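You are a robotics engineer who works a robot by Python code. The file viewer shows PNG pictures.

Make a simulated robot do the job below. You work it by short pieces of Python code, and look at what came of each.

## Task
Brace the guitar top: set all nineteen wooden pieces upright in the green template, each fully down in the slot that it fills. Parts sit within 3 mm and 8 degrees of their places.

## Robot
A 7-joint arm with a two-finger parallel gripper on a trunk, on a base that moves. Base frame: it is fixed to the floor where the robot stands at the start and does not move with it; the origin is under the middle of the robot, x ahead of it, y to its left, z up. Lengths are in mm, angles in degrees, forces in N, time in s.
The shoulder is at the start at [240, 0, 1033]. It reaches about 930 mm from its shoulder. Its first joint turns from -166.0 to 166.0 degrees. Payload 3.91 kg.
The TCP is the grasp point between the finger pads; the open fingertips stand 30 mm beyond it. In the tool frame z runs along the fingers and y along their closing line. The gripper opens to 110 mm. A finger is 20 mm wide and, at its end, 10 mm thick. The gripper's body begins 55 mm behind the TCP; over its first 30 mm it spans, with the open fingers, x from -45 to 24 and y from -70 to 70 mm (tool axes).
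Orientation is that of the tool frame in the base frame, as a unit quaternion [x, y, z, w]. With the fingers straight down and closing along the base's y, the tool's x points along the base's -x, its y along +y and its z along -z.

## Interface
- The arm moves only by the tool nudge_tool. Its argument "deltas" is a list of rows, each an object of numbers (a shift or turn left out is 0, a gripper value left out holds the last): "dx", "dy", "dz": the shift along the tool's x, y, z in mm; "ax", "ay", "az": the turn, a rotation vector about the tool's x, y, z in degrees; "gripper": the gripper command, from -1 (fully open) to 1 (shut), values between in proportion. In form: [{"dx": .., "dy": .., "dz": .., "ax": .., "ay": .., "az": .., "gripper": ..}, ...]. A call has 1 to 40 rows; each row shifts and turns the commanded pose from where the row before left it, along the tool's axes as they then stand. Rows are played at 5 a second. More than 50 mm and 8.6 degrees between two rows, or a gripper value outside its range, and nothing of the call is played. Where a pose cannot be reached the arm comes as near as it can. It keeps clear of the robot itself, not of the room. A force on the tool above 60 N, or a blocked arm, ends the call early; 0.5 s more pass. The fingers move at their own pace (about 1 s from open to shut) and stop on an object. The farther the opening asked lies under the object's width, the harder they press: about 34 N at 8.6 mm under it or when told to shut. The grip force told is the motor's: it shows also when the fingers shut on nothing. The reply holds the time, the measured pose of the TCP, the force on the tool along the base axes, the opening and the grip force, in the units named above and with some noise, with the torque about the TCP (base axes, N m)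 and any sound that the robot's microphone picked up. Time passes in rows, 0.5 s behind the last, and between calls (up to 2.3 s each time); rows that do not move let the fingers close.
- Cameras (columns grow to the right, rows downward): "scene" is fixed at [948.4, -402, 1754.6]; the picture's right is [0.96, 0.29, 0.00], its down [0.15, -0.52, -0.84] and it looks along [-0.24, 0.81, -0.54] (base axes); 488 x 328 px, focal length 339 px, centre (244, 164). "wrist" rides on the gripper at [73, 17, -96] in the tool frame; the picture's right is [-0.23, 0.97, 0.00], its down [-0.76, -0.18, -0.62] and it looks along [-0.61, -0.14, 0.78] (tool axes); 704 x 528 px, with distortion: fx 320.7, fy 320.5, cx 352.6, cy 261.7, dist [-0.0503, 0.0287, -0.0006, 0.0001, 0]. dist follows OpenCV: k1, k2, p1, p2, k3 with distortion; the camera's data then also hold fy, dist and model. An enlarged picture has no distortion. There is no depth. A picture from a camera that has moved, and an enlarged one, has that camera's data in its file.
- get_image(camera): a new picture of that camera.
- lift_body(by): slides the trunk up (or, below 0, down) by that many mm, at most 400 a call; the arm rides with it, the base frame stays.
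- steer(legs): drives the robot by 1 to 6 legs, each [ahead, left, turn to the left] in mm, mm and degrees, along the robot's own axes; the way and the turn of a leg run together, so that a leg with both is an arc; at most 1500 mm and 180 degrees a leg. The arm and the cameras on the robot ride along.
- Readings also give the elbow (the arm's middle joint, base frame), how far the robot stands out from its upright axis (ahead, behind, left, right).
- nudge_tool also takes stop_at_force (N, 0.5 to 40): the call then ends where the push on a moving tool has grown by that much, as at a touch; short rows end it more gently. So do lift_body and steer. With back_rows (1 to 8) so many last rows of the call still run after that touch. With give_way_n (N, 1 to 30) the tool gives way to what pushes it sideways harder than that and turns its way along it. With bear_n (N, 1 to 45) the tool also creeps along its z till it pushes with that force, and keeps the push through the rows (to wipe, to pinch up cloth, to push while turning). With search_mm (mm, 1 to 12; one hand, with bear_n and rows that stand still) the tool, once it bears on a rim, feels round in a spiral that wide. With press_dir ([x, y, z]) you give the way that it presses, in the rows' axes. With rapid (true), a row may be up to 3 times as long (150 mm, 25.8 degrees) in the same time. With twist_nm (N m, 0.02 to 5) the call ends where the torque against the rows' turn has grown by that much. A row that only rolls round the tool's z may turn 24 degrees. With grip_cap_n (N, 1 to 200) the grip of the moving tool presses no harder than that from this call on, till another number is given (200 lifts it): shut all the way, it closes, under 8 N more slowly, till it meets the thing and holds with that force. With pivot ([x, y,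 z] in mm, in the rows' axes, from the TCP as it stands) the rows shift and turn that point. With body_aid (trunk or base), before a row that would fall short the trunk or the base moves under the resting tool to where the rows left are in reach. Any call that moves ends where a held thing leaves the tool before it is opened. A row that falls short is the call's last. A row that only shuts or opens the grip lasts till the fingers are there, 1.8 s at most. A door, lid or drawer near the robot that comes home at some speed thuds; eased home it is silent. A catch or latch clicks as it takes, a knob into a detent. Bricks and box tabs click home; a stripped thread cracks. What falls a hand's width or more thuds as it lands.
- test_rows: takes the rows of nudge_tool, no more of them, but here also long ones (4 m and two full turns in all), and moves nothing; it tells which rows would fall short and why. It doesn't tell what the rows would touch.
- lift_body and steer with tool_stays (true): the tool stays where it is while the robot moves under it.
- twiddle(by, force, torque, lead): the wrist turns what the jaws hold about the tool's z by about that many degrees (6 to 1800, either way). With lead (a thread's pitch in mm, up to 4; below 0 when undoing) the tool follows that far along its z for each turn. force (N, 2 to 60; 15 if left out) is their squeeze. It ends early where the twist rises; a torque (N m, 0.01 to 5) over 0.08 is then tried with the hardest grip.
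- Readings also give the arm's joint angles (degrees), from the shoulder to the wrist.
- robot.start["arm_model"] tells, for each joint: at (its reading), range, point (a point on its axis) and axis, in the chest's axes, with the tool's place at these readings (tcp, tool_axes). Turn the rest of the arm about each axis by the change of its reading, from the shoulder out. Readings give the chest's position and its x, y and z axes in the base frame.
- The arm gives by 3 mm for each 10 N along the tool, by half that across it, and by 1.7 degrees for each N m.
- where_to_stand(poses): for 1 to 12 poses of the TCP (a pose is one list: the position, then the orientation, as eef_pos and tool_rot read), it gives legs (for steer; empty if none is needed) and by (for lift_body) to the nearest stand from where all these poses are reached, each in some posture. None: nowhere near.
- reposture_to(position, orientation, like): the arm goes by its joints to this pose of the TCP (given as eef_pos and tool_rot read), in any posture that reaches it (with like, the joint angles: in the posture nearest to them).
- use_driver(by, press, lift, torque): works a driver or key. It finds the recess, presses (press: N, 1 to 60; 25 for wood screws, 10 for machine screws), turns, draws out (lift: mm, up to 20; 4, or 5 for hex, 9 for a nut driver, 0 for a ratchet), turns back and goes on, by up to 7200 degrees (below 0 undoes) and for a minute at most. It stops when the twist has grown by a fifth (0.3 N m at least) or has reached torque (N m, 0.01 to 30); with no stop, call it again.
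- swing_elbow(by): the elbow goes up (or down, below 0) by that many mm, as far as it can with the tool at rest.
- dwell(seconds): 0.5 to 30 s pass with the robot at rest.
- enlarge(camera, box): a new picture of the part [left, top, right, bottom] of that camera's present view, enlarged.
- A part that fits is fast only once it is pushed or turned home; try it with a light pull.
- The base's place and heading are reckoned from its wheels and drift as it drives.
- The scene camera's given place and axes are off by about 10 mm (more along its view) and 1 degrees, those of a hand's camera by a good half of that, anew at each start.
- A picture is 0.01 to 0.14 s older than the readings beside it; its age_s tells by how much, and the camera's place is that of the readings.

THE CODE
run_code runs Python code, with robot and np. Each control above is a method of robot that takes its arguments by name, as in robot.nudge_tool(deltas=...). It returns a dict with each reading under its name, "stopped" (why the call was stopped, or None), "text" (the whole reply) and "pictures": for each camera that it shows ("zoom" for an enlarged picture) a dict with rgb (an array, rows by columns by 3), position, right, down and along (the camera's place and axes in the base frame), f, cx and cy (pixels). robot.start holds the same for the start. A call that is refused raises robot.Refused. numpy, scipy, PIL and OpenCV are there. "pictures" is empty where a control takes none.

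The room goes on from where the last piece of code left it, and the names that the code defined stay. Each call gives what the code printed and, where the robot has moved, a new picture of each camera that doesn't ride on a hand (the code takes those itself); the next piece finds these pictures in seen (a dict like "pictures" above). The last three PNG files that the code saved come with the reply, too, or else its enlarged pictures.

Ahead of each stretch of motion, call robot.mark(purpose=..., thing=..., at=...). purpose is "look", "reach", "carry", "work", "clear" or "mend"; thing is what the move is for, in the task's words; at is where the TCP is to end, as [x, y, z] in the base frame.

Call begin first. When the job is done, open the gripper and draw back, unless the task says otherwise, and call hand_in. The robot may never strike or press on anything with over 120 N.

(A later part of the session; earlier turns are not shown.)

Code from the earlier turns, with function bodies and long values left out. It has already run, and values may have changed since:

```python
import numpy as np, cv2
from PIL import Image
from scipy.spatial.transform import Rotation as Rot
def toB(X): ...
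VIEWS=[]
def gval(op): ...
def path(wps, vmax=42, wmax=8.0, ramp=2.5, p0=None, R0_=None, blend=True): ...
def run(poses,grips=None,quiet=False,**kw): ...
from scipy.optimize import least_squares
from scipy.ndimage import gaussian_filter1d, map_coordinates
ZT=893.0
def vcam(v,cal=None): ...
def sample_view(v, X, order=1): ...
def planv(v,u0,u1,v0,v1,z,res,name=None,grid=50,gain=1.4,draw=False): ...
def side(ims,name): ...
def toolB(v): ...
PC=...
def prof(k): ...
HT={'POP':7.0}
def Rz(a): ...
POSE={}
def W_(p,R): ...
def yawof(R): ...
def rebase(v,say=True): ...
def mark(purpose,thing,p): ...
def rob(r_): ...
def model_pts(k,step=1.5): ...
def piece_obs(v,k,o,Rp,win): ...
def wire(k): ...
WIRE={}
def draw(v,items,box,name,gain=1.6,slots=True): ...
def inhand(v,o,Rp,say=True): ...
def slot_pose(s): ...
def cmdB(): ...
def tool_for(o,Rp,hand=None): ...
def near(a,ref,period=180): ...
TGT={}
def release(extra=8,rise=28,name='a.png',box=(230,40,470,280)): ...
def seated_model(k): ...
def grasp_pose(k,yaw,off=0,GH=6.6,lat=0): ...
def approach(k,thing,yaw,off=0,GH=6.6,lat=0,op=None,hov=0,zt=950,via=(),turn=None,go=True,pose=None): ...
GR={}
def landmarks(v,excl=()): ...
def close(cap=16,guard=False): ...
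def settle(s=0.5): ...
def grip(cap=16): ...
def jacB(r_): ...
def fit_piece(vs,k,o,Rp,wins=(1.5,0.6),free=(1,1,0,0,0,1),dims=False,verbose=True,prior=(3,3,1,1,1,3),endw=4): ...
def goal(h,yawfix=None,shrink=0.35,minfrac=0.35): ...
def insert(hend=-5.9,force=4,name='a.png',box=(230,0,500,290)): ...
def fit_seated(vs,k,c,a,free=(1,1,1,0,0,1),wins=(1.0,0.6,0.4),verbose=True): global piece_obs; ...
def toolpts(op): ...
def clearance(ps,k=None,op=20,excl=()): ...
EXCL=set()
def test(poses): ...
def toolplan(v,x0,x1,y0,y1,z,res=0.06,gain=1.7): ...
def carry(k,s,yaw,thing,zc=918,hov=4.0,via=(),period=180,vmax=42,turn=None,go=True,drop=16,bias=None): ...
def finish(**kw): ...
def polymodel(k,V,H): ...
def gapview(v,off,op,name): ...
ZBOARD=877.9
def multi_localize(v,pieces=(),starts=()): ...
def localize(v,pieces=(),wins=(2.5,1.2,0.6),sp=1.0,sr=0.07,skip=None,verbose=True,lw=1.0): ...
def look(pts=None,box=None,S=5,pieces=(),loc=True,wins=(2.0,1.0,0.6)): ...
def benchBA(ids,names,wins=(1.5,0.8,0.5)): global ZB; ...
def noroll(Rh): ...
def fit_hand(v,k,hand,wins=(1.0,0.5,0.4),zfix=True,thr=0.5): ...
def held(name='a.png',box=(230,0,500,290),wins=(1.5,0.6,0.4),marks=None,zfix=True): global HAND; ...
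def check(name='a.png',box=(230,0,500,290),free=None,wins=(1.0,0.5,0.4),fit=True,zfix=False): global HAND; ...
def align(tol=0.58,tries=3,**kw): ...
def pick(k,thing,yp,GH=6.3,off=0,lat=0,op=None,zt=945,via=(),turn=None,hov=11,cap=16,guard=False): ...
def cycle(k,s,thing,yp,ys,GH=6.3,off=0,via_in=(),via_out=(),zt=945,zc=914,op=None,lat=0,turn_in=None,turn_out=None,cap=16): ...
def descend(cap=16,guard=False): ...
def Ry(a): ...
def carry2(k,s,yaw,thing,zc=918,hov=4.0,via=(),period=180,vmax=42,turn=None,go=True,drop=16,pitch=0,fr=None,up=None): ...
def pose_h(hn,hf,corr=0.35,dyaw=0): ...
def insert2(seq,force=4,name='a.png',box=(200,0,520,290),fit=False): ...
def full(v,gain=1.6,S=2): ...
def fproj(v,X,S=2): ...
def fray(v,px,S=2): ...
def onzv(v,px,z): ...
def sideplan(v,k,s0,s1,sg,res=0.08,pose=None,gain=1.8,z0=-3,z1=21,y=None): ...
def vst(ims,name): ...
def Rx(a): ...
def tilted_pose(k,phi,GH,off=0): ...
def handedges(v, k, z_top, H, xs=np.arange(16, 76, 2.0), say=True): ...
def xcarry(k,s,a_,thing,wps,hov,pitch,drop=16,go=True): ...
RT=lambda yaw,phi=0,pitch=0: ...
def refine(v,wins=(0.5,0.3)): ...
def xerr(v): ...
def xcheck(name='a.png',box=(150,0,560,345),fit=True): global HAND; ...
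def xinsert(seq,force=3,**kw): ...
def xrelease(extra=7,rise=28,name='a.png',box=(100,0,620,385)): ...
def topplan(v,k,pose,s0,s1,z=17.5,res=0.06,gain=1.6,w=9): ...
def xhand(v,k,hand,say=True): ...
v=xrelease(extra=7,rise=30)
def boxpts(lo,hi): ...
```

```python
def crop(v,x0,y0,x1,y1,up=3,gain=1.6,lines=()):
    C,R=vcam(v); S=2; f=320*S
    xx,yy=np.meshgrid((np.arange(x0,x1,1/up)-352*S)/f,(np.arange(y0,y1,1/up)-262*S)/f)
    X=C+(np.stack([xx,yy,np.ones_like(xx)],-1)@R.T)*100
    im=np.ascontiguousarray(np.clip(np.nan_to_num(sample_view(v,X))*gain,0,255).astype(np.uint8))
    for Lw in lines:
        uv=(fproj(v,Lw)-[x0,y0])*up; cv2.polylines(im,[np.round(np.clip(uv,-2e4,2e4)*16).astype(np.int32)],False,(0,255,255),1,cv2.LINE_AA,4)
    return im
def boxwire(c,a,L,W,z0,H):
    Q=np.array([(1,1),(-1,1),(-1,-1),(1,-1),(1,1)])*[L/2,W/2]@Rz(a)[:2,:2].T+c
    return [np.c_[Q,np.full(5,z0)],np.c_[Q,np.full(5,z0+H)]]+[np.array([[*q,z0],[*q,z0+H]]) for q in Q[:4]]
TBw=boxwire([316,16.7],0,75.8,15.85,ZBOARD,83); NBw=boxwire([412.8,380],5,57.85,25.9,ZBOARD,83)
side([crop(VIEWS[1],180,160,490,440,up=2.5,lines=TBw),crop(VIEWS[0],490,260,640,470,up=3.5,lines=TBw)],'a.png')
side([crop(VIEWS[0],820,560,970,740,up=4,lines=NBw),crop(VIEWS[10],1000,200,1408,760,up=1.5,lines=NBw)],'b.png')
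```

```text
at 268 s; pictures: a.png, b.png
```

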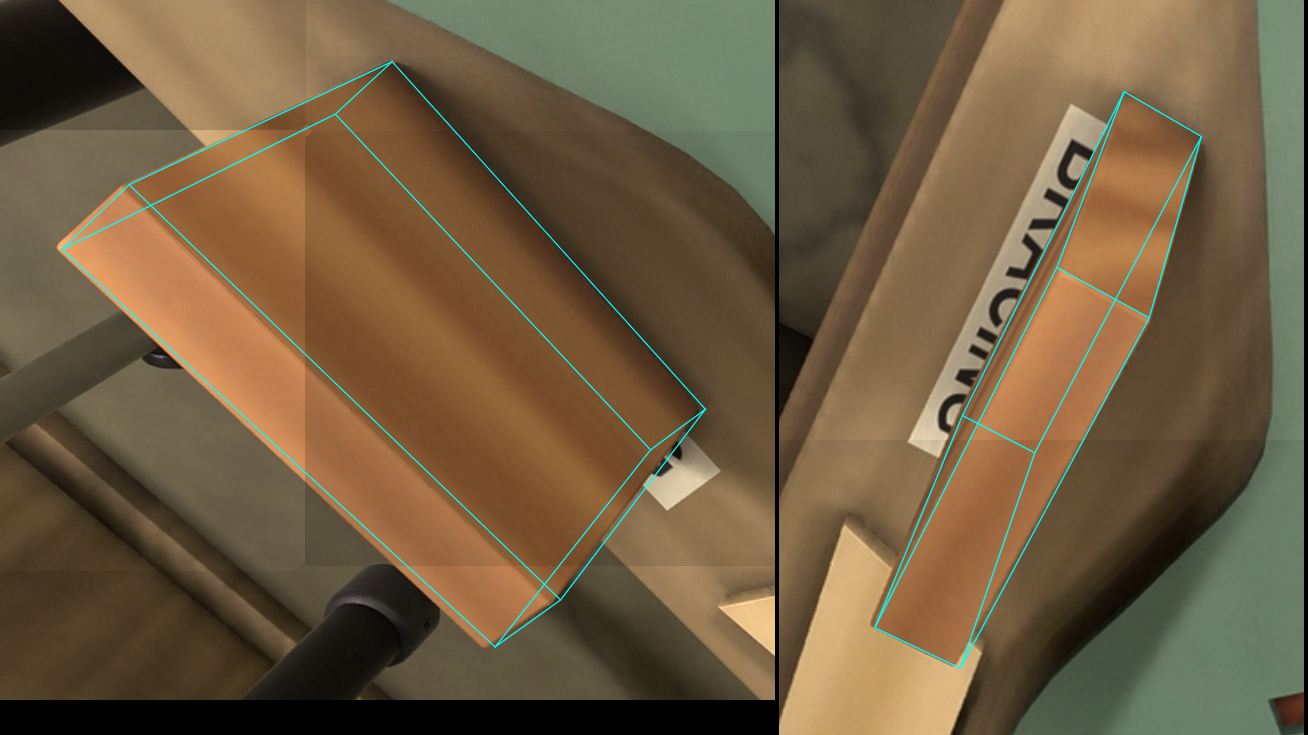

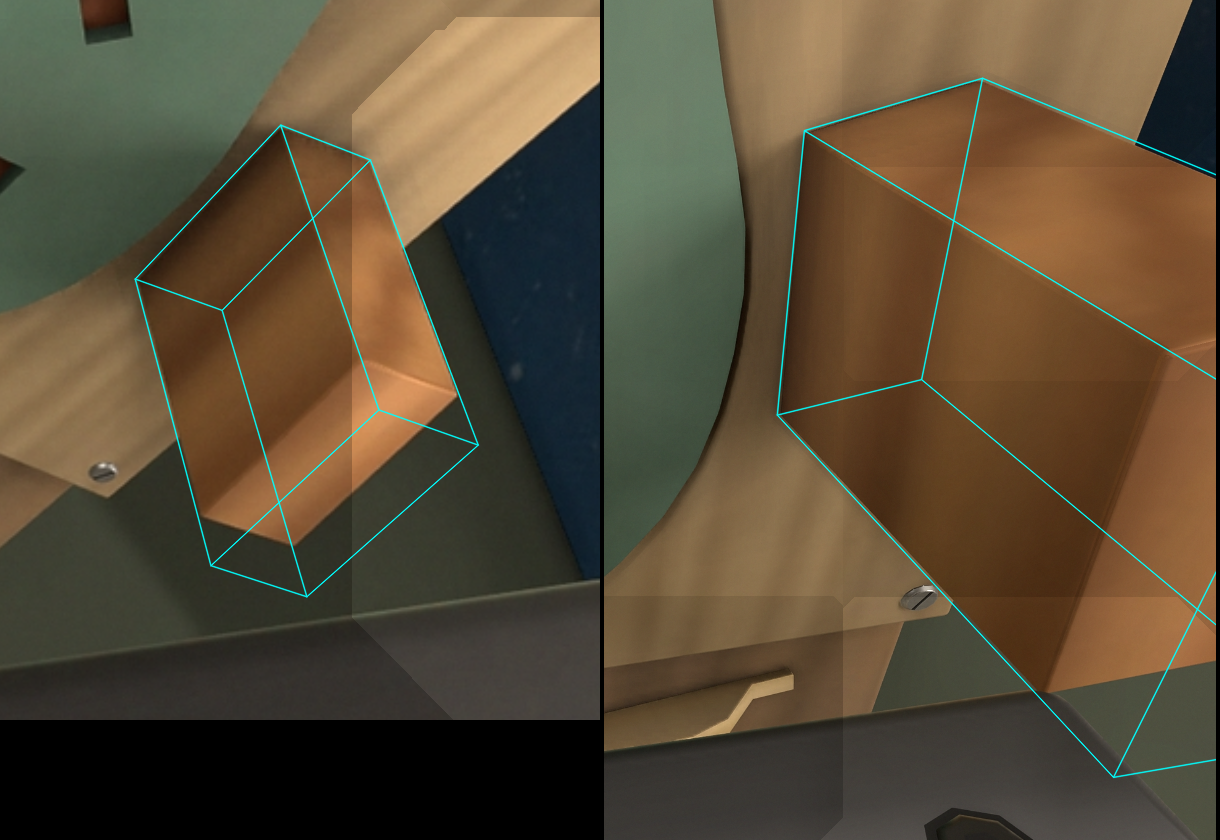

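```python
def box_edges(L,W,H,step=2.5):
    E=[]; h=np.array([L/2,W/2,H/2]); I=np.eye(3)
    for ax in range(3):
        b,c=(ax+1)%3,(ax+2)%3
        for sb in(1,-1):
            for sc in(1,-1):
                for t in np.arange(-h[ax]+2.5,h[ax]-2.4,step if h[ax]>15 else 1.2):
                    E.append(np.r_[t*I[ax]+sb*h[b]*I[b]+sc*h[c]*I[c]+[0,0,H/2],I[ax],sb*I[b],sc*I[c],ax*4+(sb<0)*2+(sc<0)])
    return np.array(E)
def reddish(c): return c[0]>c[1]*1.28 and c[1]>c[2]*1.2 and c[0]>25
def box_obs(v,dims,o,Rp,win,zmin=-1):
    E=box_edges(*dims); C,R=vcam(v); c=Rp.T@(C-o); out=[]
    for e in E:
        P,T,A,Bn=e[:3],e[3:6],e[6:9],e[9:12]; d=P-c; fa,fb=-d@A>0,-d@Bn>0
        if fa==fb or P[2]<zmin: continue
        n=np.cross(T,d); n/=np.linalg.norm(n); n*=np.sign(n@(A+Bn))
        dist=np.linalg.norm(d); ds=dist/4000; s=np.arange(-win-0.6,win+0.6,ds)
        X=o+(P+n*s[:,None,None]+T*np.linspace(-0.5,0.5,5)[None,:,None])@Rp.T
        col=sample_view(v,X).mean(1)
        if np.isnan(col).any(): continue
        g=np.linalg.norm(gaussian_filter1d(col,2.2,axis=0,order=1),axis=1); m=8
        if len(s)<2*m+3: continue
        j=m+np.argmax(g[m:-m])
        if g[j]<1.2 or g[j]<g[j-1] or g[j]<g[j+1]: continue
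        a,b=col[j-m],col[j+m]
        if not reddish(a) or b[2]>b[1]*1.05: continue
        off=s[j]+ds*0.5*(g[j-1]-g[j+1])/(g[j-1]-2*g[j]+g[j+1]); dd=Rp@(d+n*off)
        out.append(np.r_[e,dd/np.linalg.norm(dd)])
    return np.array(out).reshape(-1,16),C
def fit_box(vs,dims,o,Rp,free=(1,1,0,0,0,1,0,0,0),wins=(2.0,0.8),prior=(3,3,2,1,1,3,1,1,5),rr_=0.9,zmin=-1,say=True):
    o=np.array(o,float); dims=np.array(dims,float); fr=np.array(free,bool)
    for win in wins:
        OB=[box_obs(v,dims,o,Rp,win,zmin) for v in vs]
        def res(x):
            y=np.zeros(9); y[fr]=x; oo=o+Rp@y[:3]; RR=Rp@Rot.from_rotvec(np.radians(y[3:6])).as_matrix(); out=[]
            for ob,C in OB:
                c=RR.T@(C-oo); d=ob[:,13:]@RR; P=ob[:,:3]*(1+y[6:]/dims); T,A,Bn=ob[:,3:6],ob[:,6:9],ob[:,9:12]
                n=np.cross(T,d); n/=np.linalg.norm(n,axis=1)[:,None]; n*=np.sign((n*(A+Bn)).sum(1))[:,None]
                out.append((n*(c-P)).sum(1)+rr_*(np.abs((n*A).sum(1))+np.abs((n*Bn).sum(1))-1))
            return np.concatenate(out)
        pr=np.array(prior,float)[fr]
        s=least_squares(lambda x:np.r_[rob(res(x)/0.5),x/pr],np.zeros(fr.sum())); s=least_squares(lambda x:np.r_[rob(res(x)/0.12),x/pr],s.x)
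        y=np.zeros(9); y[fr]=s.x; r_=res(s.x); o=o+Rp@y[:3]; Rp=Rp@Rot.from_rotvec(np.radians(y[3:6])).as_matrix(); dims=dims+y[6:]
    ids=np.concatenate([ob[:,12]+100*i for i,(ob,C) in enumerate(OB)]).astype(int)
    if say: print('  box',o.round(2),'yaw %.2f'%yawof(Rp),'dims',dims.round(2),'sd',np.sqrt(np.diag(np.linalg.inv(s.jac.T@s.jac))).round(2),{int(i):(int((ids==i).sum()),round(float(np.median(r_[ids==i])),2)) for i in sorted(set(ids)) if (ids==i).sum()>2})
    return o,Rp,dims
BLK={}
BLK['NB']=fit_box([VIEWS[i] for i in (0,10,5)],[57.85,25.9,70.5],[412.8,380,ZBOARD],Rz(5),free=(1,1,0,0,0,1,0,0,1),wins=(3,1.2,0.8))
BLK['TB']=fit_box([VIEWS[i] for i in (0,1)],[75.8,15.85,83.5],[316,16.7,ZBOARD],Rz(0),free=(1,1,0,0,0,1,0,0,1),wins=(2,1.0))
bw=lambda o,Rp,d:[o+l@Rp.T for l in boxwire([0,0],0,d[0],d[1],0,d[2])]
side([crop(VIEWS[0],820,560,970,740,up=4,lines=bw(*BLK['NB'])),crop(VIEWS[10],1000,200,1408,760,up=1.5,lines=bw(*BLK['NB']))],'a.png')
Image.fromarray(full(VIEWS[0])).save('b.png')
im=Image.fromarray(robot.start['pictures']['scene']['rgb']); im.resize((976,656),Image.LANCZOS).save('c.png')
```

```text
box [412.66 379.96 877.9 ] yaw 5.48 dims [57.85 25.9  70.06] sd [0.02 0.02 0.06 0.03] {0: (8, 0.23), 103: (22, 0.07), 104: (16, -0.01), 107: (18, 0.0), 109: (26, 0.11), 110: (12, -0.11), 203: (21, -0.1), 204: (5, -0.12), 207: (18, 0.02), 209: (22, -0.18), 210: (9, 0.04)}
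  box [315.52  16.31 877.9 ] yaw -1.09 dims [75.8  15.85 84.7 ] sd [0.02 0.01 0.02 0.03] {0: (29, -0.06), 3: (28, 0.05), 4: (10, 0.05), 7: (10, 0.22), 9: (31, 0.02), 10: (32, 0.01), 101: (23, 0.22), 102: (29, -0.0), 104: (10, -0.42), 105: (10, 0.0), 108: (32, 0.07), 110: (32, -0.03)}
at 268 s; pictures: a.png, b.png, c.png
```

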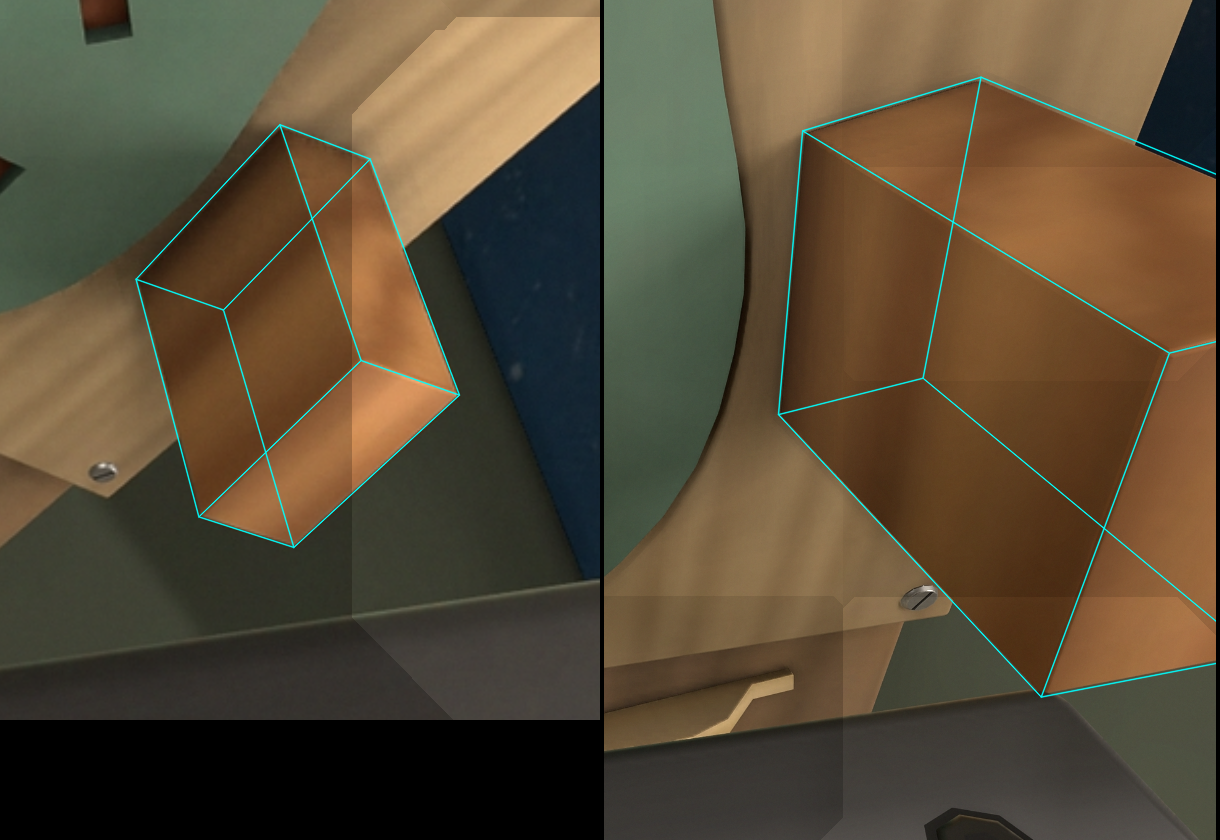

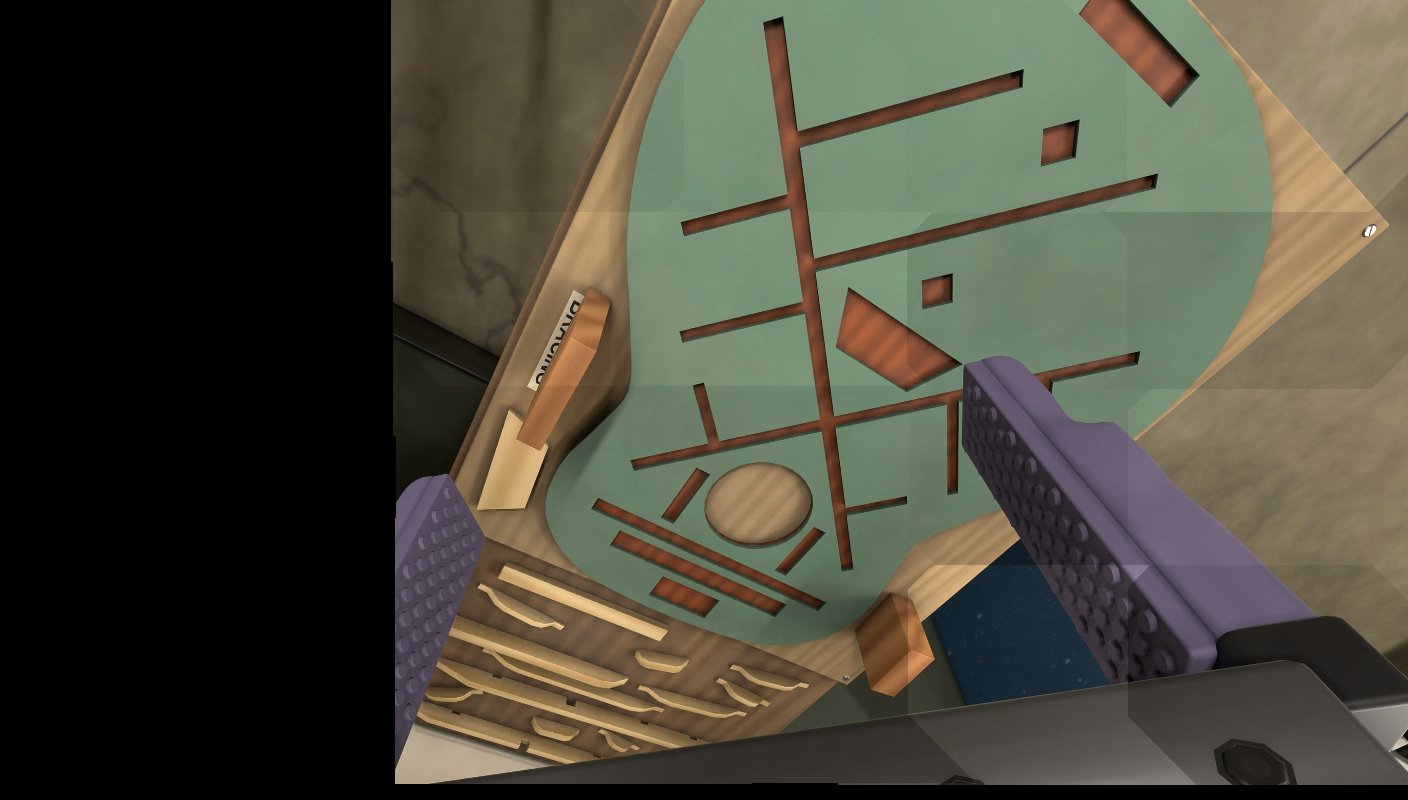

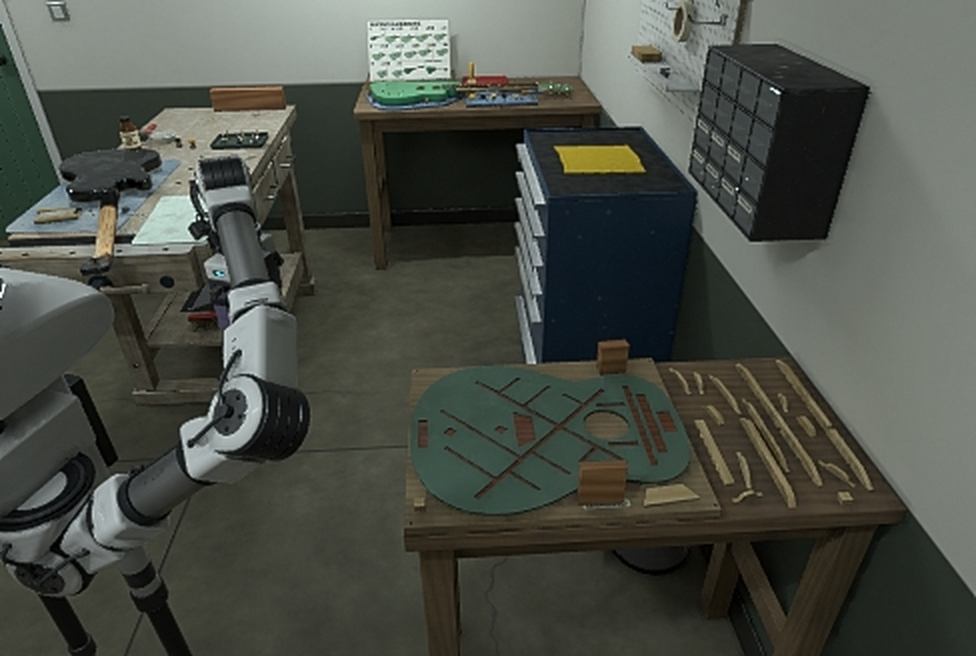

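```python
for k in BLK:
    o,Rp,d=BLK[k]; PC[k]=[o[0],o[1],yawof(Rp),d[0],d[1]]; POSE[k]=(o,Rp); HT[k]=d[2]; WIRE[k]=boxwire([0,0],0,d[0],d[1],0,d[2])
def blk_reach(k,thing,yaw,GH,op,wps,hov=12):
    pg_,Rg=grasp_pose(k,yaw,0,GH); GR.update(k=k,thing=thing,yaw=yaw,off=0,GH=GH,lat=0); top=HT[k]-GH+1.1
    ps=path([W_(*w) for w in wps+[(pg_+[0,0,top+7],Rg),(pg_+[0,0,hov+6],Rg)]])+[W_(pg_+[0,0,hov+h],Rg) for h in (2,0.4,0,0)]
    EXCL.clear(); EXCL.update({k}); tx=test(ps); print(tx); print([toB(p).round().tolist() for p,R in ps])
    if 'every row' not in tx: return None
    mark('reach',thing,pg_); return run(ps,grips=[gval(op)]*len(ps))
pg_,Rg=grasp_pose('NB',185,0,34); print(pg_)
r=blk_reach('NB','neck block',185,34,46,[(np.array([325,305,990.]),RT(160)),(pg_+[-12,-8,56],RT(184))])
if r is not None and not r['stopped']:
    v=look(); refine(v); rebase(v)
    o,Rp,d=fit_box([v],BLK['NB'][2],*POSE['NB']); draw(v,[('NB',o,Rp)],(100,0,620,385),'a.png')
```

```text
[412.66 379.96 941.9 ]
  clearance {'TB': 139.3, 'wall': 373.8, 'cab': 207.8}
every row is in reach
[[255.0, 230.0, 951.0], [268.0, 245.0, 962.0], [291.0, 270.0, 977.0], [314.0, 294.0, 987.0], [337.0, 317.0, 992.0], [361.0, 339.0, 995.0], [385.0, 359.0, 997.0], [411.0, 379.0, 991.0], [413.0, 380.0, 968.0], [413.0, 380.0, 960.0], [413.0, 380.0, 956.0], [413.0, 380.0, 954.0], [413.0, 380.0, 954.0], [413.0, 380.0, 954.0]]
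n=14 t=270.8 stop=None B=[413.2 377.2 953.6] yaw=-174.7 err=[ 0.6 -2.8 -0.3] rerr=[-0.09 -0.14 -0.16] F=[0.4, -0.1, 0.1] op=46.4 gf=0.1 q=[-13.8, 102.5, -90.3, 54.1, -79.6, 97.2, -72.1] elb=[ 520.   35. 1106.] chestz=1030.8
  loc dv [-0.5  -1.32  0.49  0.06 -0.02 -0.02] sd [0.16 0.13 0.3  0.04 0.06 0.03] inl [(60, 60)] mad 0.011
  loc dv [-0.41 -1.32  0.8   0.09  0.02 -0.03] sd [0.11 0.1  0.12 0.03 0.03 0.02] inl [(130, 133)] mad 0.020
    {('X1', 2): (17, 0.02), ('shN', 1): (3, -0.1), ('shN', 2): (14, 0.0), ('shN', 3): (3, 0.04), ('trans', 1): (3, -0.03), ('trans', 2): (38, -0.02), ('pop', 1): (4, -0.43), ('neck', 0): (14, 0.01), ('neck', 1): (6, -0.01), ('neck', 2): (14, 0.02), ('neck', 3): (6, -0.02), ('fNs', 2): (3, -0.05)}
  tool [413.61 378.54 955.33] yaw -174.76 vs cmd [ 0.95 -1.42  1.43] [-0.16 -0.   -0.23] dv [-0.41 -1.32  0.8   0.09  0.02 -0.03]
  box [412.9  380.61 877.9 ] yaw 5.48 dims [57.85 25.9  70.06] sd [0.02 0.01 0.04] {1: (22, -0.01), 2: (22, -0.04), 4: (18, -0.04), 7: (17, -0.04), 8: (26, -0.01), 11: (26, 0.02)}
at 271 s; pictures: scene, a.png
```

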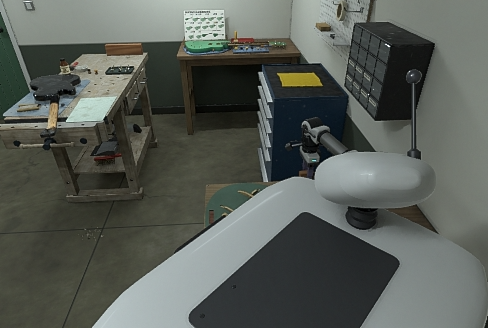

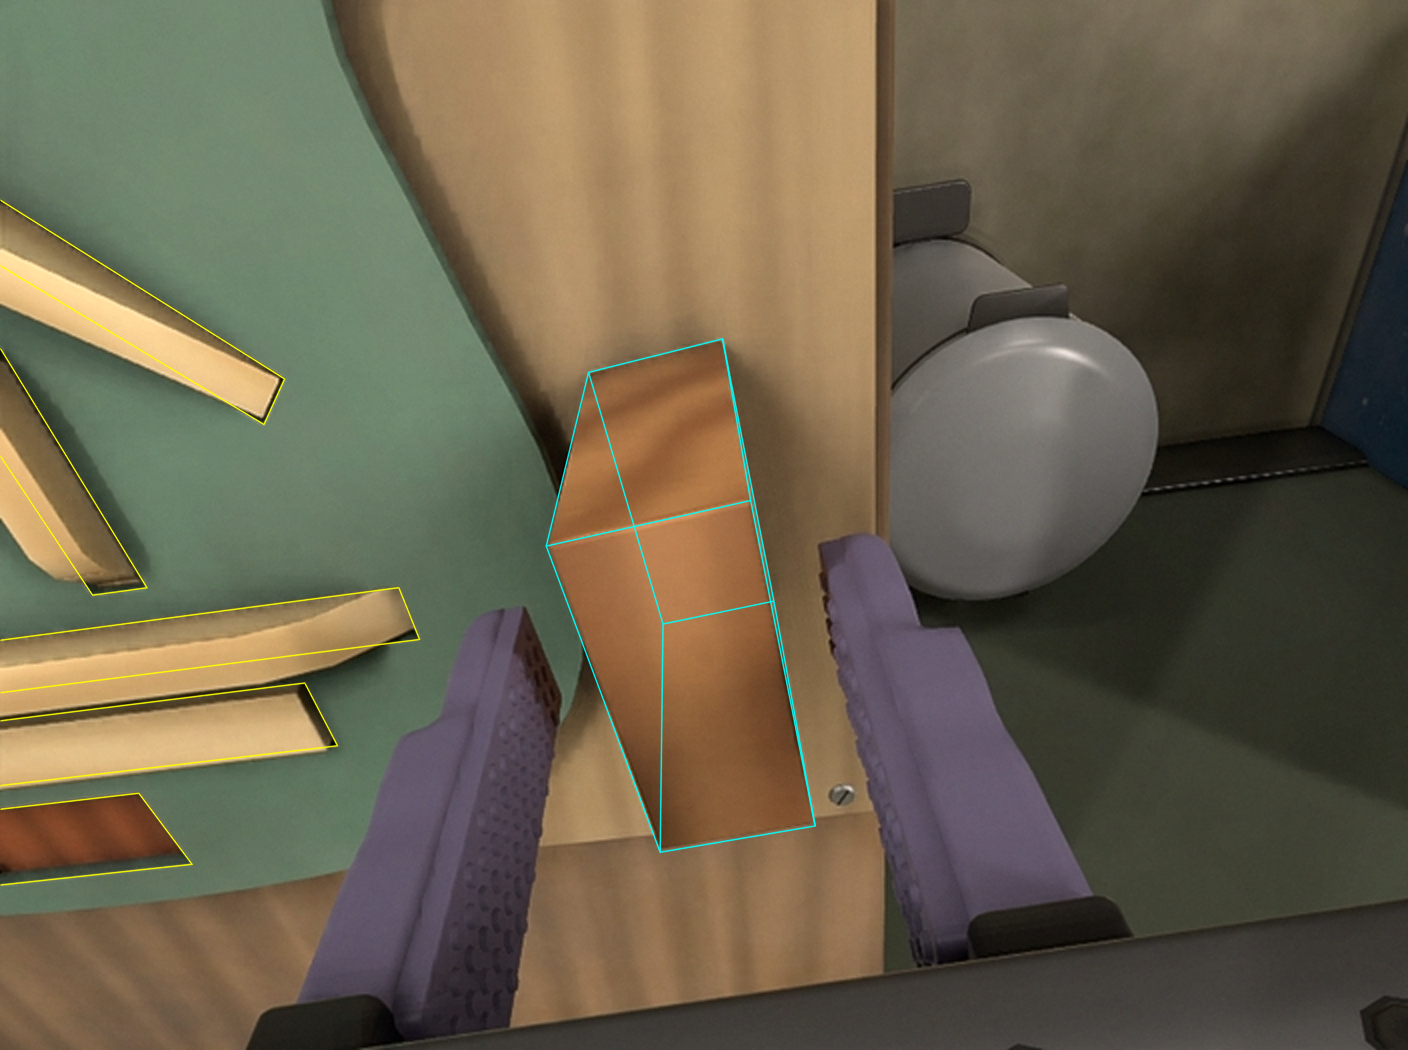

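```python
POSE['NB']=(o,Rp)
p,R=cmdB(); pg_,Rg=grasp_pose('NB',185,0,34); d=pg_-p; d[:2]*=0.85
r=run([W_(p+d*f,R) for f in (0.4,0.8,1)]); r=grip(22)
v=look(); refine(v); rebase(v)
o,Rp,d=fit_box([v],BLK['NB'][2],*POSE['NB'],free=(1,1,1,1,1,1,0,0,0),prior=(3,3,0.3,1,0.3,3,1,1,1)); HAND=inhand(v,o,Rp); draw(v,[('NB',o,Rp)],(200,60,520,385),'a.png')
```

```text
n=3 t=271.7 stop=None B=[413.7 379.7 940.5] yaw=-174.7 err=[ 0.7 -0.6 -1.4] rerr=[-0.05 -0.11  0.07] F=[0.8, 0.2, 0.5] op=46.4 gf=0.1 q=[-13.9, 101.5, -90.9, 54.2, -80.2, 96.1, -72.0] elb=[ 523.   40. 1103.] chestz=1030.8
n=1 t=273.3 stop=None B=[412.5 379.6 942.8] yaw=-174.7 err=[-0.5 -0.7  0.9] rerr=[ 0.06 -0.08  0.07] F=[-0.3, -0.1, 0.0] op=25.6 gf=19.3 q=[-13.9, 101.5, -90.9, 54.2, -80.2, 96.1, -72.0] elb=[ 522.   40. 1104.] chestz=1030.8
  loc dv [-0.79 -0.15 -0.44  0.05 -0.01 -0.03] sd [0.14 0.12 0.3  0.04 0.06 0.03] inl [(58, 58)] mad 0.004
  loc dv [-0.74 -0.15 -0.38  0.06 -0.01 -0.04] sd [0.1  0.09 0.12 0.03 0.03 0.02] inl [(125, 128)] mad 0.017
    {('X1', 2): (15, 0.02), ('shN', 1): (3, -0.08), ('shN', 2): (14, 0.01), ('shN', 3): (3, 0.02), ('trans', 1): (3, -0.03), ('trans', 2): (35, -0.02), ('pop', 1): (4, -0.38), ('neck', 0): (14, -0.0), ('neck', 1): (6, -0.0), ('neck', 2): (14, 0.01), ('neck', 3): (6, -0.01), ('fNs', 2): (3, -0.04)}
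  tool [412.51 380.7  941.77] yaw -174.76 vs cmd [-0.5   0.4  -0.13] [-0.03 -0.01 -0.  ] dv [-0.74 -0.15 -0.38  0.06 -0.01 -0.04]
  box [413.07 379.85 878.11] yaw 3.63 dims [57.85 25.9  70.06] sd [0.06 0.03 0.11 0.1  0.18 0.08] {1: (21, 0.09), 2: (4, -0.41), 4: (18, 0.01), 7: (18, 0.07), 8: (6, -0.23), 11: (27, 0.0)}
  in hand [-0.49 -0.69 63.66] [   1.05    0.45 -178.39]
at 273 s; pictures: scene, a.png
```

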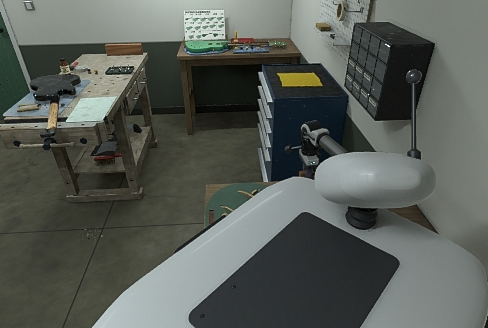

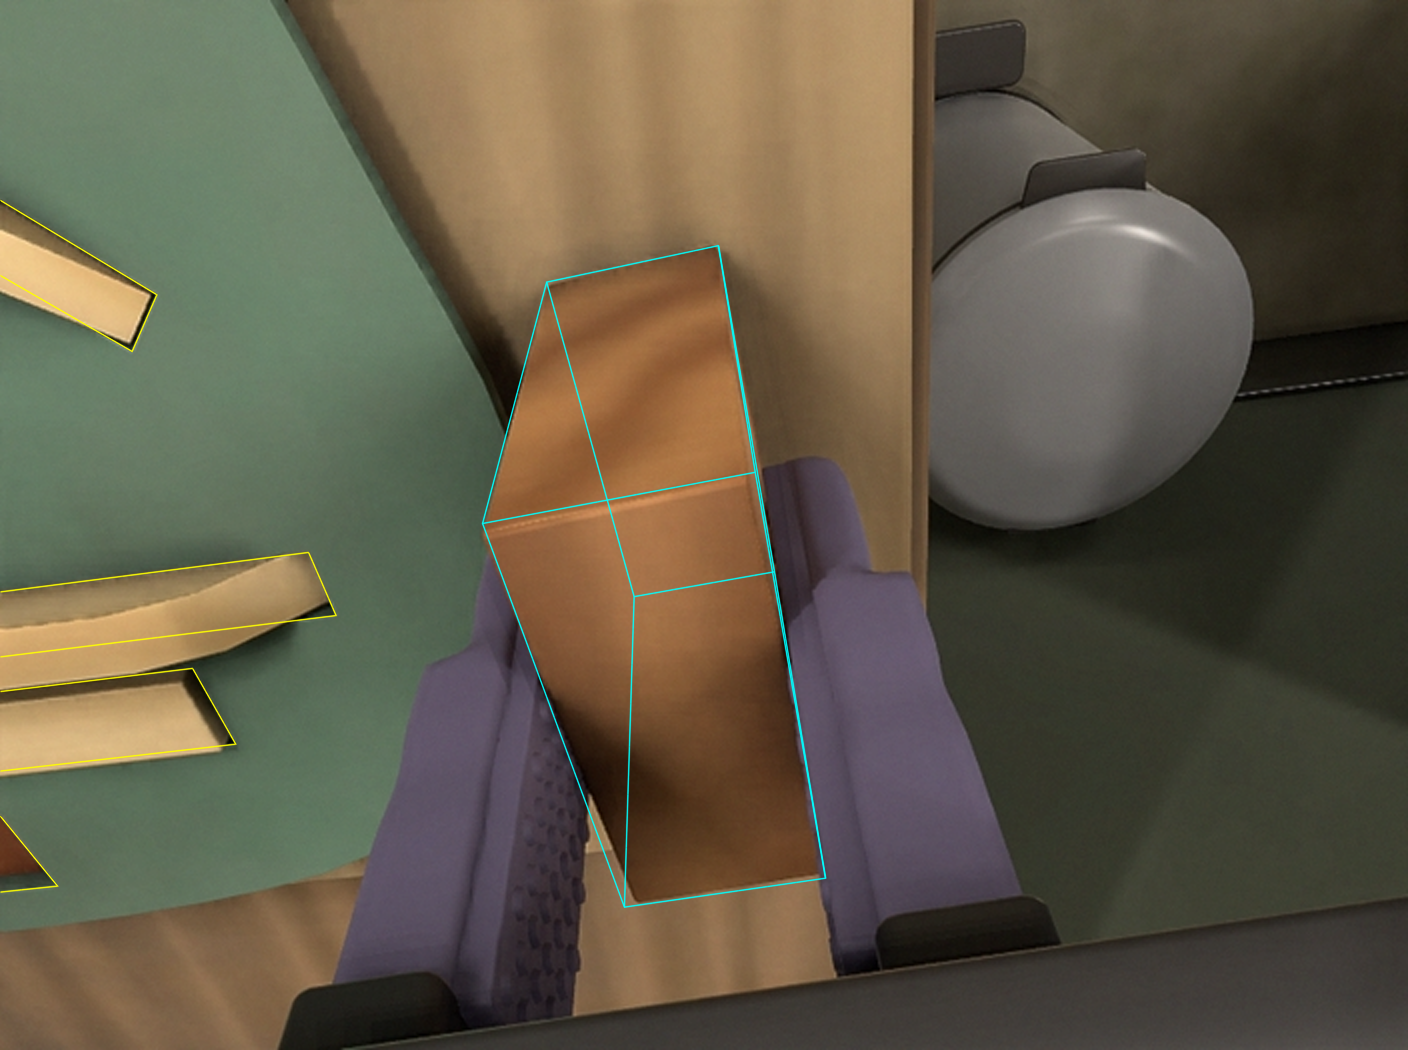

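```python
pt,Rt=toolB(v); Rq=Rz(yawof(Rt))
o,Rp,d=fit_box([v],BLK['NB'][2],POSE['NB'][0],Rq,free=(1,1,0,0,0,0,0,0,0),wins=(0.8,0.5)); HAND=inhand(v,o,Rp)
o2_,Rp2_,d=fit_box([v],BLK['NB'][2],o,Rp,free=(1,1,0,1,0,1,0,0,0),wins=(0.4,),prior=(3,3,0.3,0.3,0.3,0.3,1,1,1)); inhand(v,o2_,Rp2_)
draw(v,[('NB',o,Rp)],(270,110,470,360),'a.png')
```

```text
box [412.87 380.57 877.9 ] yaw -174.76 dims [57.85 25.9  70.06] sd [0.03 0.02] {0: (7, -0.17), 3: (15, -0.01), 5: (18, -0.01), 6: (18, -0.07), 8: (27, 0.02)}
  in hand [-0.36  0.04 63.87] [-0.19 -0.    0.  ]
  box [412.88 380.59 877.9 ] yaw -174.54 dims [57.85 25.9  70.06] sd [0.03 0.04 0.05 0.08] {0: (7, -0.01), 3: (15, 0.03), 5: (18, -0.02), 6: (18, -0.04), 8: (27, 0.01)}
  in hand [-0.37  0.06 63.87] [-0.12 -0.   -0.22]
at 273 s; pictures: a.png
```

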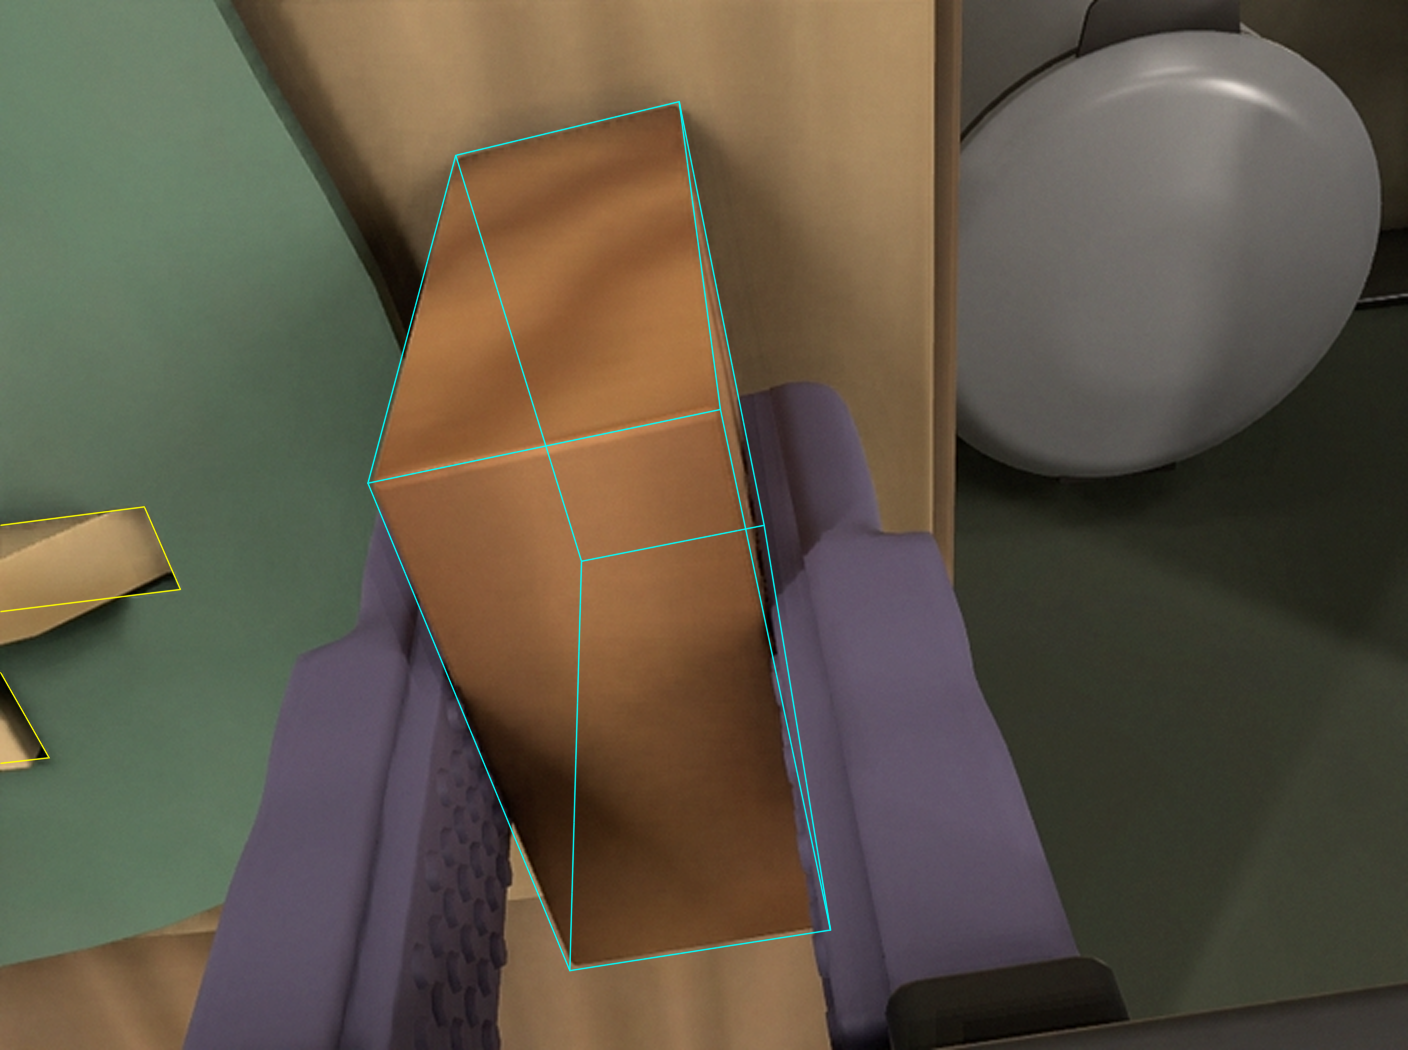

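```python
HAND=inhand(v,o,Rp)
def bcheck(name='a.png',box=(200,60,520,385),fit=True):
    global HAND
    v=look(); k=TGT['k']; refine(v); pt,Rt=toolB(v)
    if fit:
        o,Rp,d=fit_box([v],BLK[k][2],pt+Rt@HAND[0],Rt@HAND[1],free=(1,1,0,0,0,0,0,0,0),wins=(0.6,0.4)); HAND=inhand(v,o,Rp)
    rebase(v); o,Rp=xerr(v)
    if name: draw(v,[(k,o,Rp)],box,name)
    return v
r=carry2('NB','neck',90,'neck block',zc=916,hov=5.0,drop=16)
if r is not None and not r['stopped']: v=bcheck()
```

```text
in hand [-0.36  0.04 63.87] [-0.19 -0.    0.  ]
  clearance {'TB': 158.0, 'wall': 300.1, 'cab': 173.6}
n=22 t=278.0 stop=None B=[482.9 202.2 952. ] yaw=90.4 err=[-0.5 -0.  -2.4] rerr=[ 0.03 -0.02  0.17] F=[-0.3, 0.3, -1.0] op=25.6 gf=19.6 q=[20.6, 107.2, -85.7, 101.0, -72.3, 90.7, 35.5] elb=[ 664. -109. 1142.] chestz=1032.6
  loc dv [-0.34  0.83 -0.1  -0.   -0.02 -0.04] sd [0.14 0.13 0.13 0.03 0.03 0.01] inl [(77, 77)] mad 0.008
  loc dv [-0.84  0.96 -0.56 -0.06 -0.01  0.  ] sd [0.07 0.08 0.09 0.02 0.02 0.01] inl [(127, 139)] mad 0.043
    {('X1', 0): (61, -0.0), ('X2', 0): (5, -0.01), ('shN', 1): (3, 0.22), ('shN', 2): (13, 0.06), ('shN', 3): (3, -0.15), ('shS', 2): (6, -0.28), ('shS', 3): (3, -0.13), ('pop', 0): (16, -0.18), ('pop', 1): (3, 0.01), ('neck', 1): (4, -0.08), ('fSl', 2): (4, -0.04), ('fSs', 0): (7, 0.11)}
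  box [483.08 203.24 888.88] yaw 90.44 dims [57.85 25.9  70.06] sd [0.02 0.02] {0: (9, -0.14), 3: (17, 0.02), 5: (18, -0.03), 6: (18, -0.06), 8: (27, 0.06)}
  in hand [-0.34  0.06 63.87] [-0.19 -0.    0.  ]
  tool [483.19 203.54 952.75] yaw 90.44 vs cmd [-0.18  1.34 -1.64] [ 0.03 -0.02  0.22] dv [-0.84  0.96 -0.56 -0.06 -0.01  0.  ]
  off along, across, up [1.39 0.12 3.36] rot [-0.02 -0.03  0.22] across at ends [0.23 0.01] end heights [3.4 3.3] WORST 1.39 F [-0.3, 0.3, -1.0] [0.0, -0.03, 0.01]
at 278 s; pictures: scene, a.png
```

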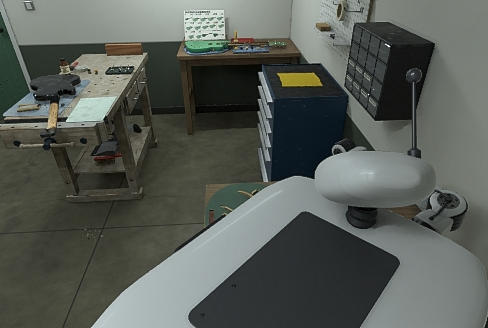

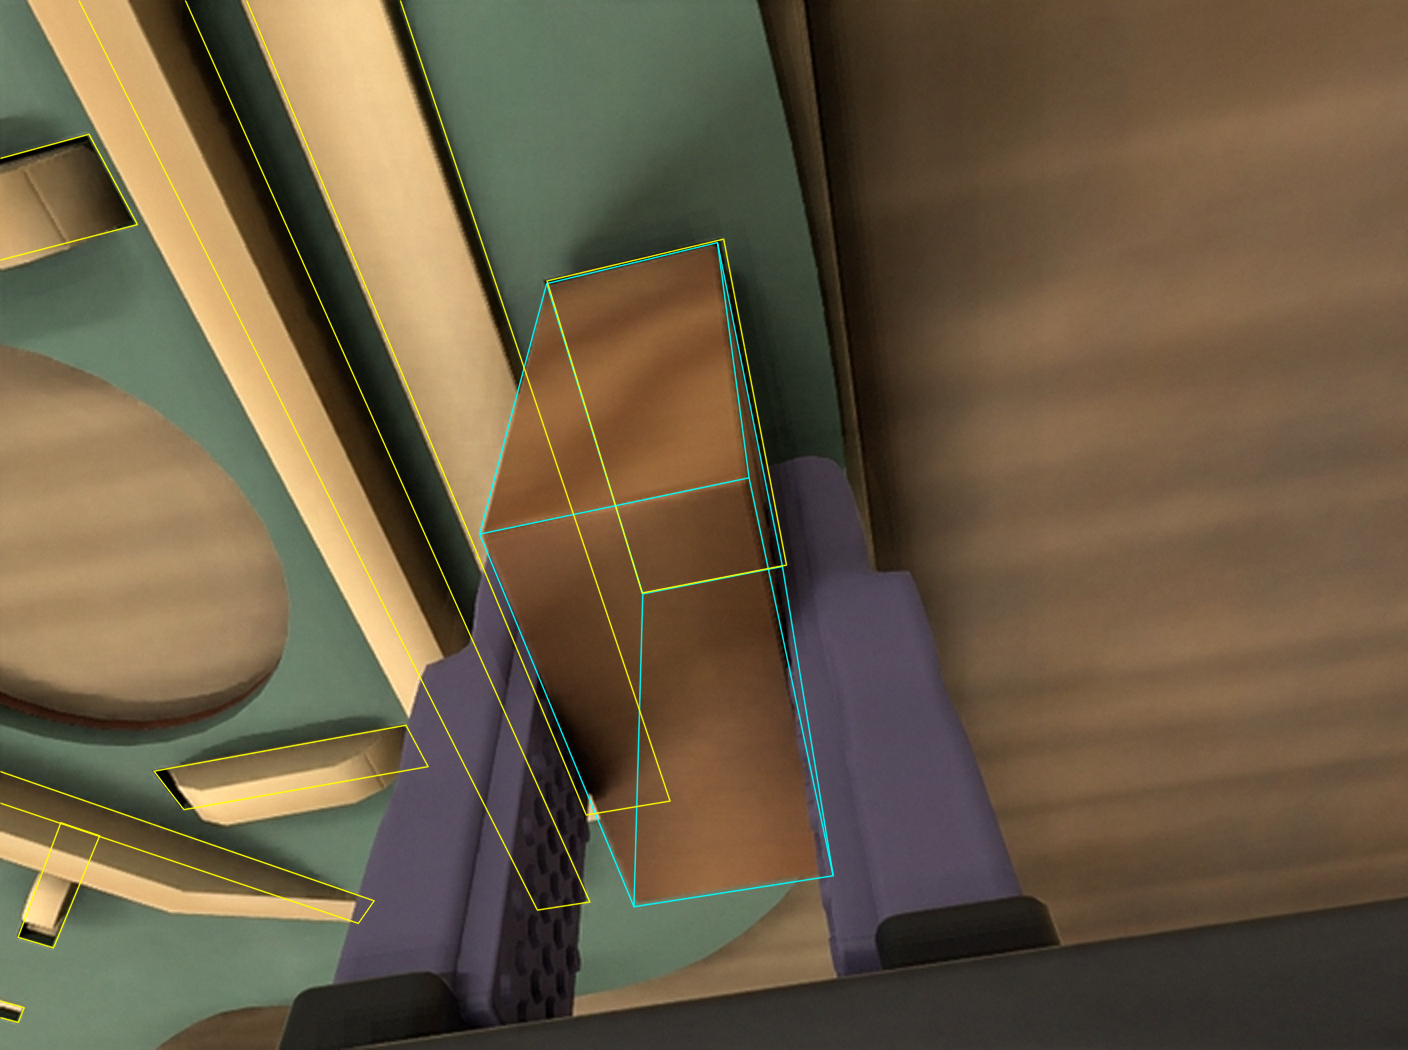

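```python
dv0=v['dv'].copy()
for st in (dv0,dv0+[0.5,0,0.5,0,0,0],dv0+[-0.5,0,-0.5,0,0,0],dv0+[-0.4,0.5,0,0,0,0],dv0+[0.4,-0.5,0,0,0,0]):
    v['dv']=st.copy(); refine(v,wins=(0.8,0.5,0.3)); xerr(v)
planv(v,400,520,150,300,ZT,0.12,'a.png',grid=0,gain=2.2,draw=True)
```

```text
loc dv [-0.83  0.95 -0.62 -0.06  0.    0.01] sd [0.06 0.08 0.08 0.02 0.02 0.01] inl [(127, 139)] mad 0.043
    {('X1', 0): (61, -0.0), ('X2', 0): (5, -0.0), ('shN', 1): (3, 0.23), ('shN', 2): (12, 0.07), ('shN', 3): (3, -0.16), ('shS', 2): (6, -0.3), ('shS', 3): (3, -0.12), ('pop', 0): (16, -0.17), ('pop', 1): (3, 0.02), ('neck', 1): (4, -0.09), ('fSl', 2): (4, -0.03), ('fSs', 0): (7, 0.11)}
  off along, across, up [1.39 0.15 3.3 ] rot [-0.01 -0.03  0.22] across at ends [0.26 0.04] end heights [3.3 3.3] WORST 1.39 F [-0.3, 0.3, -1.0] [0.0, -0.03, 0.01]
  loc dv [-0.86  0.96 -0.57 -0.06 -0.01  0.  ] sd [0.07 0.08 0.09 0.02 0.02 0.01] inl [(126, 139)] mad 0.044
    {('X1', 0): (61, -0.0), ('X2', 0): (5, -0.0), ('shN', 1): (3, 0.23), ('shN', 2): (12, 0.07), ('shN', 3): (3, -0.16), ('shS', 2): (6, -0.28), ('shS', 3): (3, -0.14), ('pop', 0): (16, -0.17), ('pop', 1): (3, 0.02), ('neck', 1): (4, -0.07), ('fSl', 2): (4, -0.04), ('fSs', 0): (7, 0.12)}
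  off along, across, up [1.38 0.14 3.35] rot [-0.03 -0.03  0.22] across at ends [0.25 0.03] end heights [3.4 3.3] WORST 1.38 F [-0.3, 0.3, -1.0] [0.0, -0.03, 0.01]
  loc dv [-0.84  0.96 -0.63 -0.06  0.    0.01] sd [0.06 0.08 0.08 0.02 0.02 0.01] inl [(127, 139)] mad 0.040
    {('X1', 0): (61, -0.0), ('X2', 0): (5, -0.01), ('shN', 1): (3, 0.23), ('shN', 2): (12, 0.06), ('shN', 3): (3, -0.15), ('shS', 2): (5, -0.31), ('shS', 3): (3, -0.12), ('pop', 0): (16, -0.16), ('pop', 1): (3, 0.02), ('neck', 1): (4, -0.09), ('fSl', 2): (4, -0.03), ('fSs', 0): (7, 0.12)}
  off along, across, up [1.39 0.15 3.29] rot [-0.01 -0.03  0.22] across at ends [0.27 0.04] end heights [3.3 3.3] WORST 1.39 F [-0.3, 0.3, -1.0] [0.0, -0.03, 0.01]
  loc dv [-0.84  0.96 -0.56 -0.06 -0.01  0.  ] sd [0.07 0.08 0.09 0.02 0.02 0.01] inl [(126, 138)] mad 0.043
    {('X1', 0): (61, -0.0), ('X2', 0): (5, -0.0), ('shN', 1): (3, 0.22), ('shN', 2): (12, 0.06), ('shN', 3): (3, -0.15), ('shS', 2): (6, -0.28), ('shS', 3): (3, -0.13), ('pop', 0): (16, -0.18), ('pop', 1): (3, 0.01), ('neck', 1): (4, -0.07), ('fSl', 2): (4, -0.04), ('fSs', 0): (7, 0.11)}
  off along, across, up [1.38 0.13 3.36] rot [-0.02 -0.03  0.22] across at ends [0.24 0.01] end heights [3.4 3.3] WORST 1.38 F [-0.3, 0.3, -1.0] [0.0, -0.03, 0.01]
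  loc dv [-0.85  0.96 -0.63 -0.06  0.    0.01] sd [0.06 0.08 0.08 0.02 0.02 0.01] inl [(129, 140)] mad 0.043
    {('X1', 0): (61, -0.0), ('X2', 0): (5, -0.01), ('shN', 1): (3, 0.23), ('shN', 2): (13, 0.07), ('shN', 3): (3, -0.16), ('shS', 2): (6, -0.31), ('shS', 3): (3, -0.12), ('pop', 0): (16, -0.16), ('pop', 1): (3, 0.02), ('neck', 1): (4, -0.1), ('fSl', 2): (4, -0.04), ('fSs', 0): (7, 0.12)}
  off along, across, up [1.39 0.16 3.29] rot [-0.01 -0.03  0.22] across at ends [0.27 0.04] end heights [3.3 3.3] WORST 1.39 F [-0.3, 0.3, -1.0] [0.0, -0.03, 0.01]
at 278 s; pictures: a.png
```

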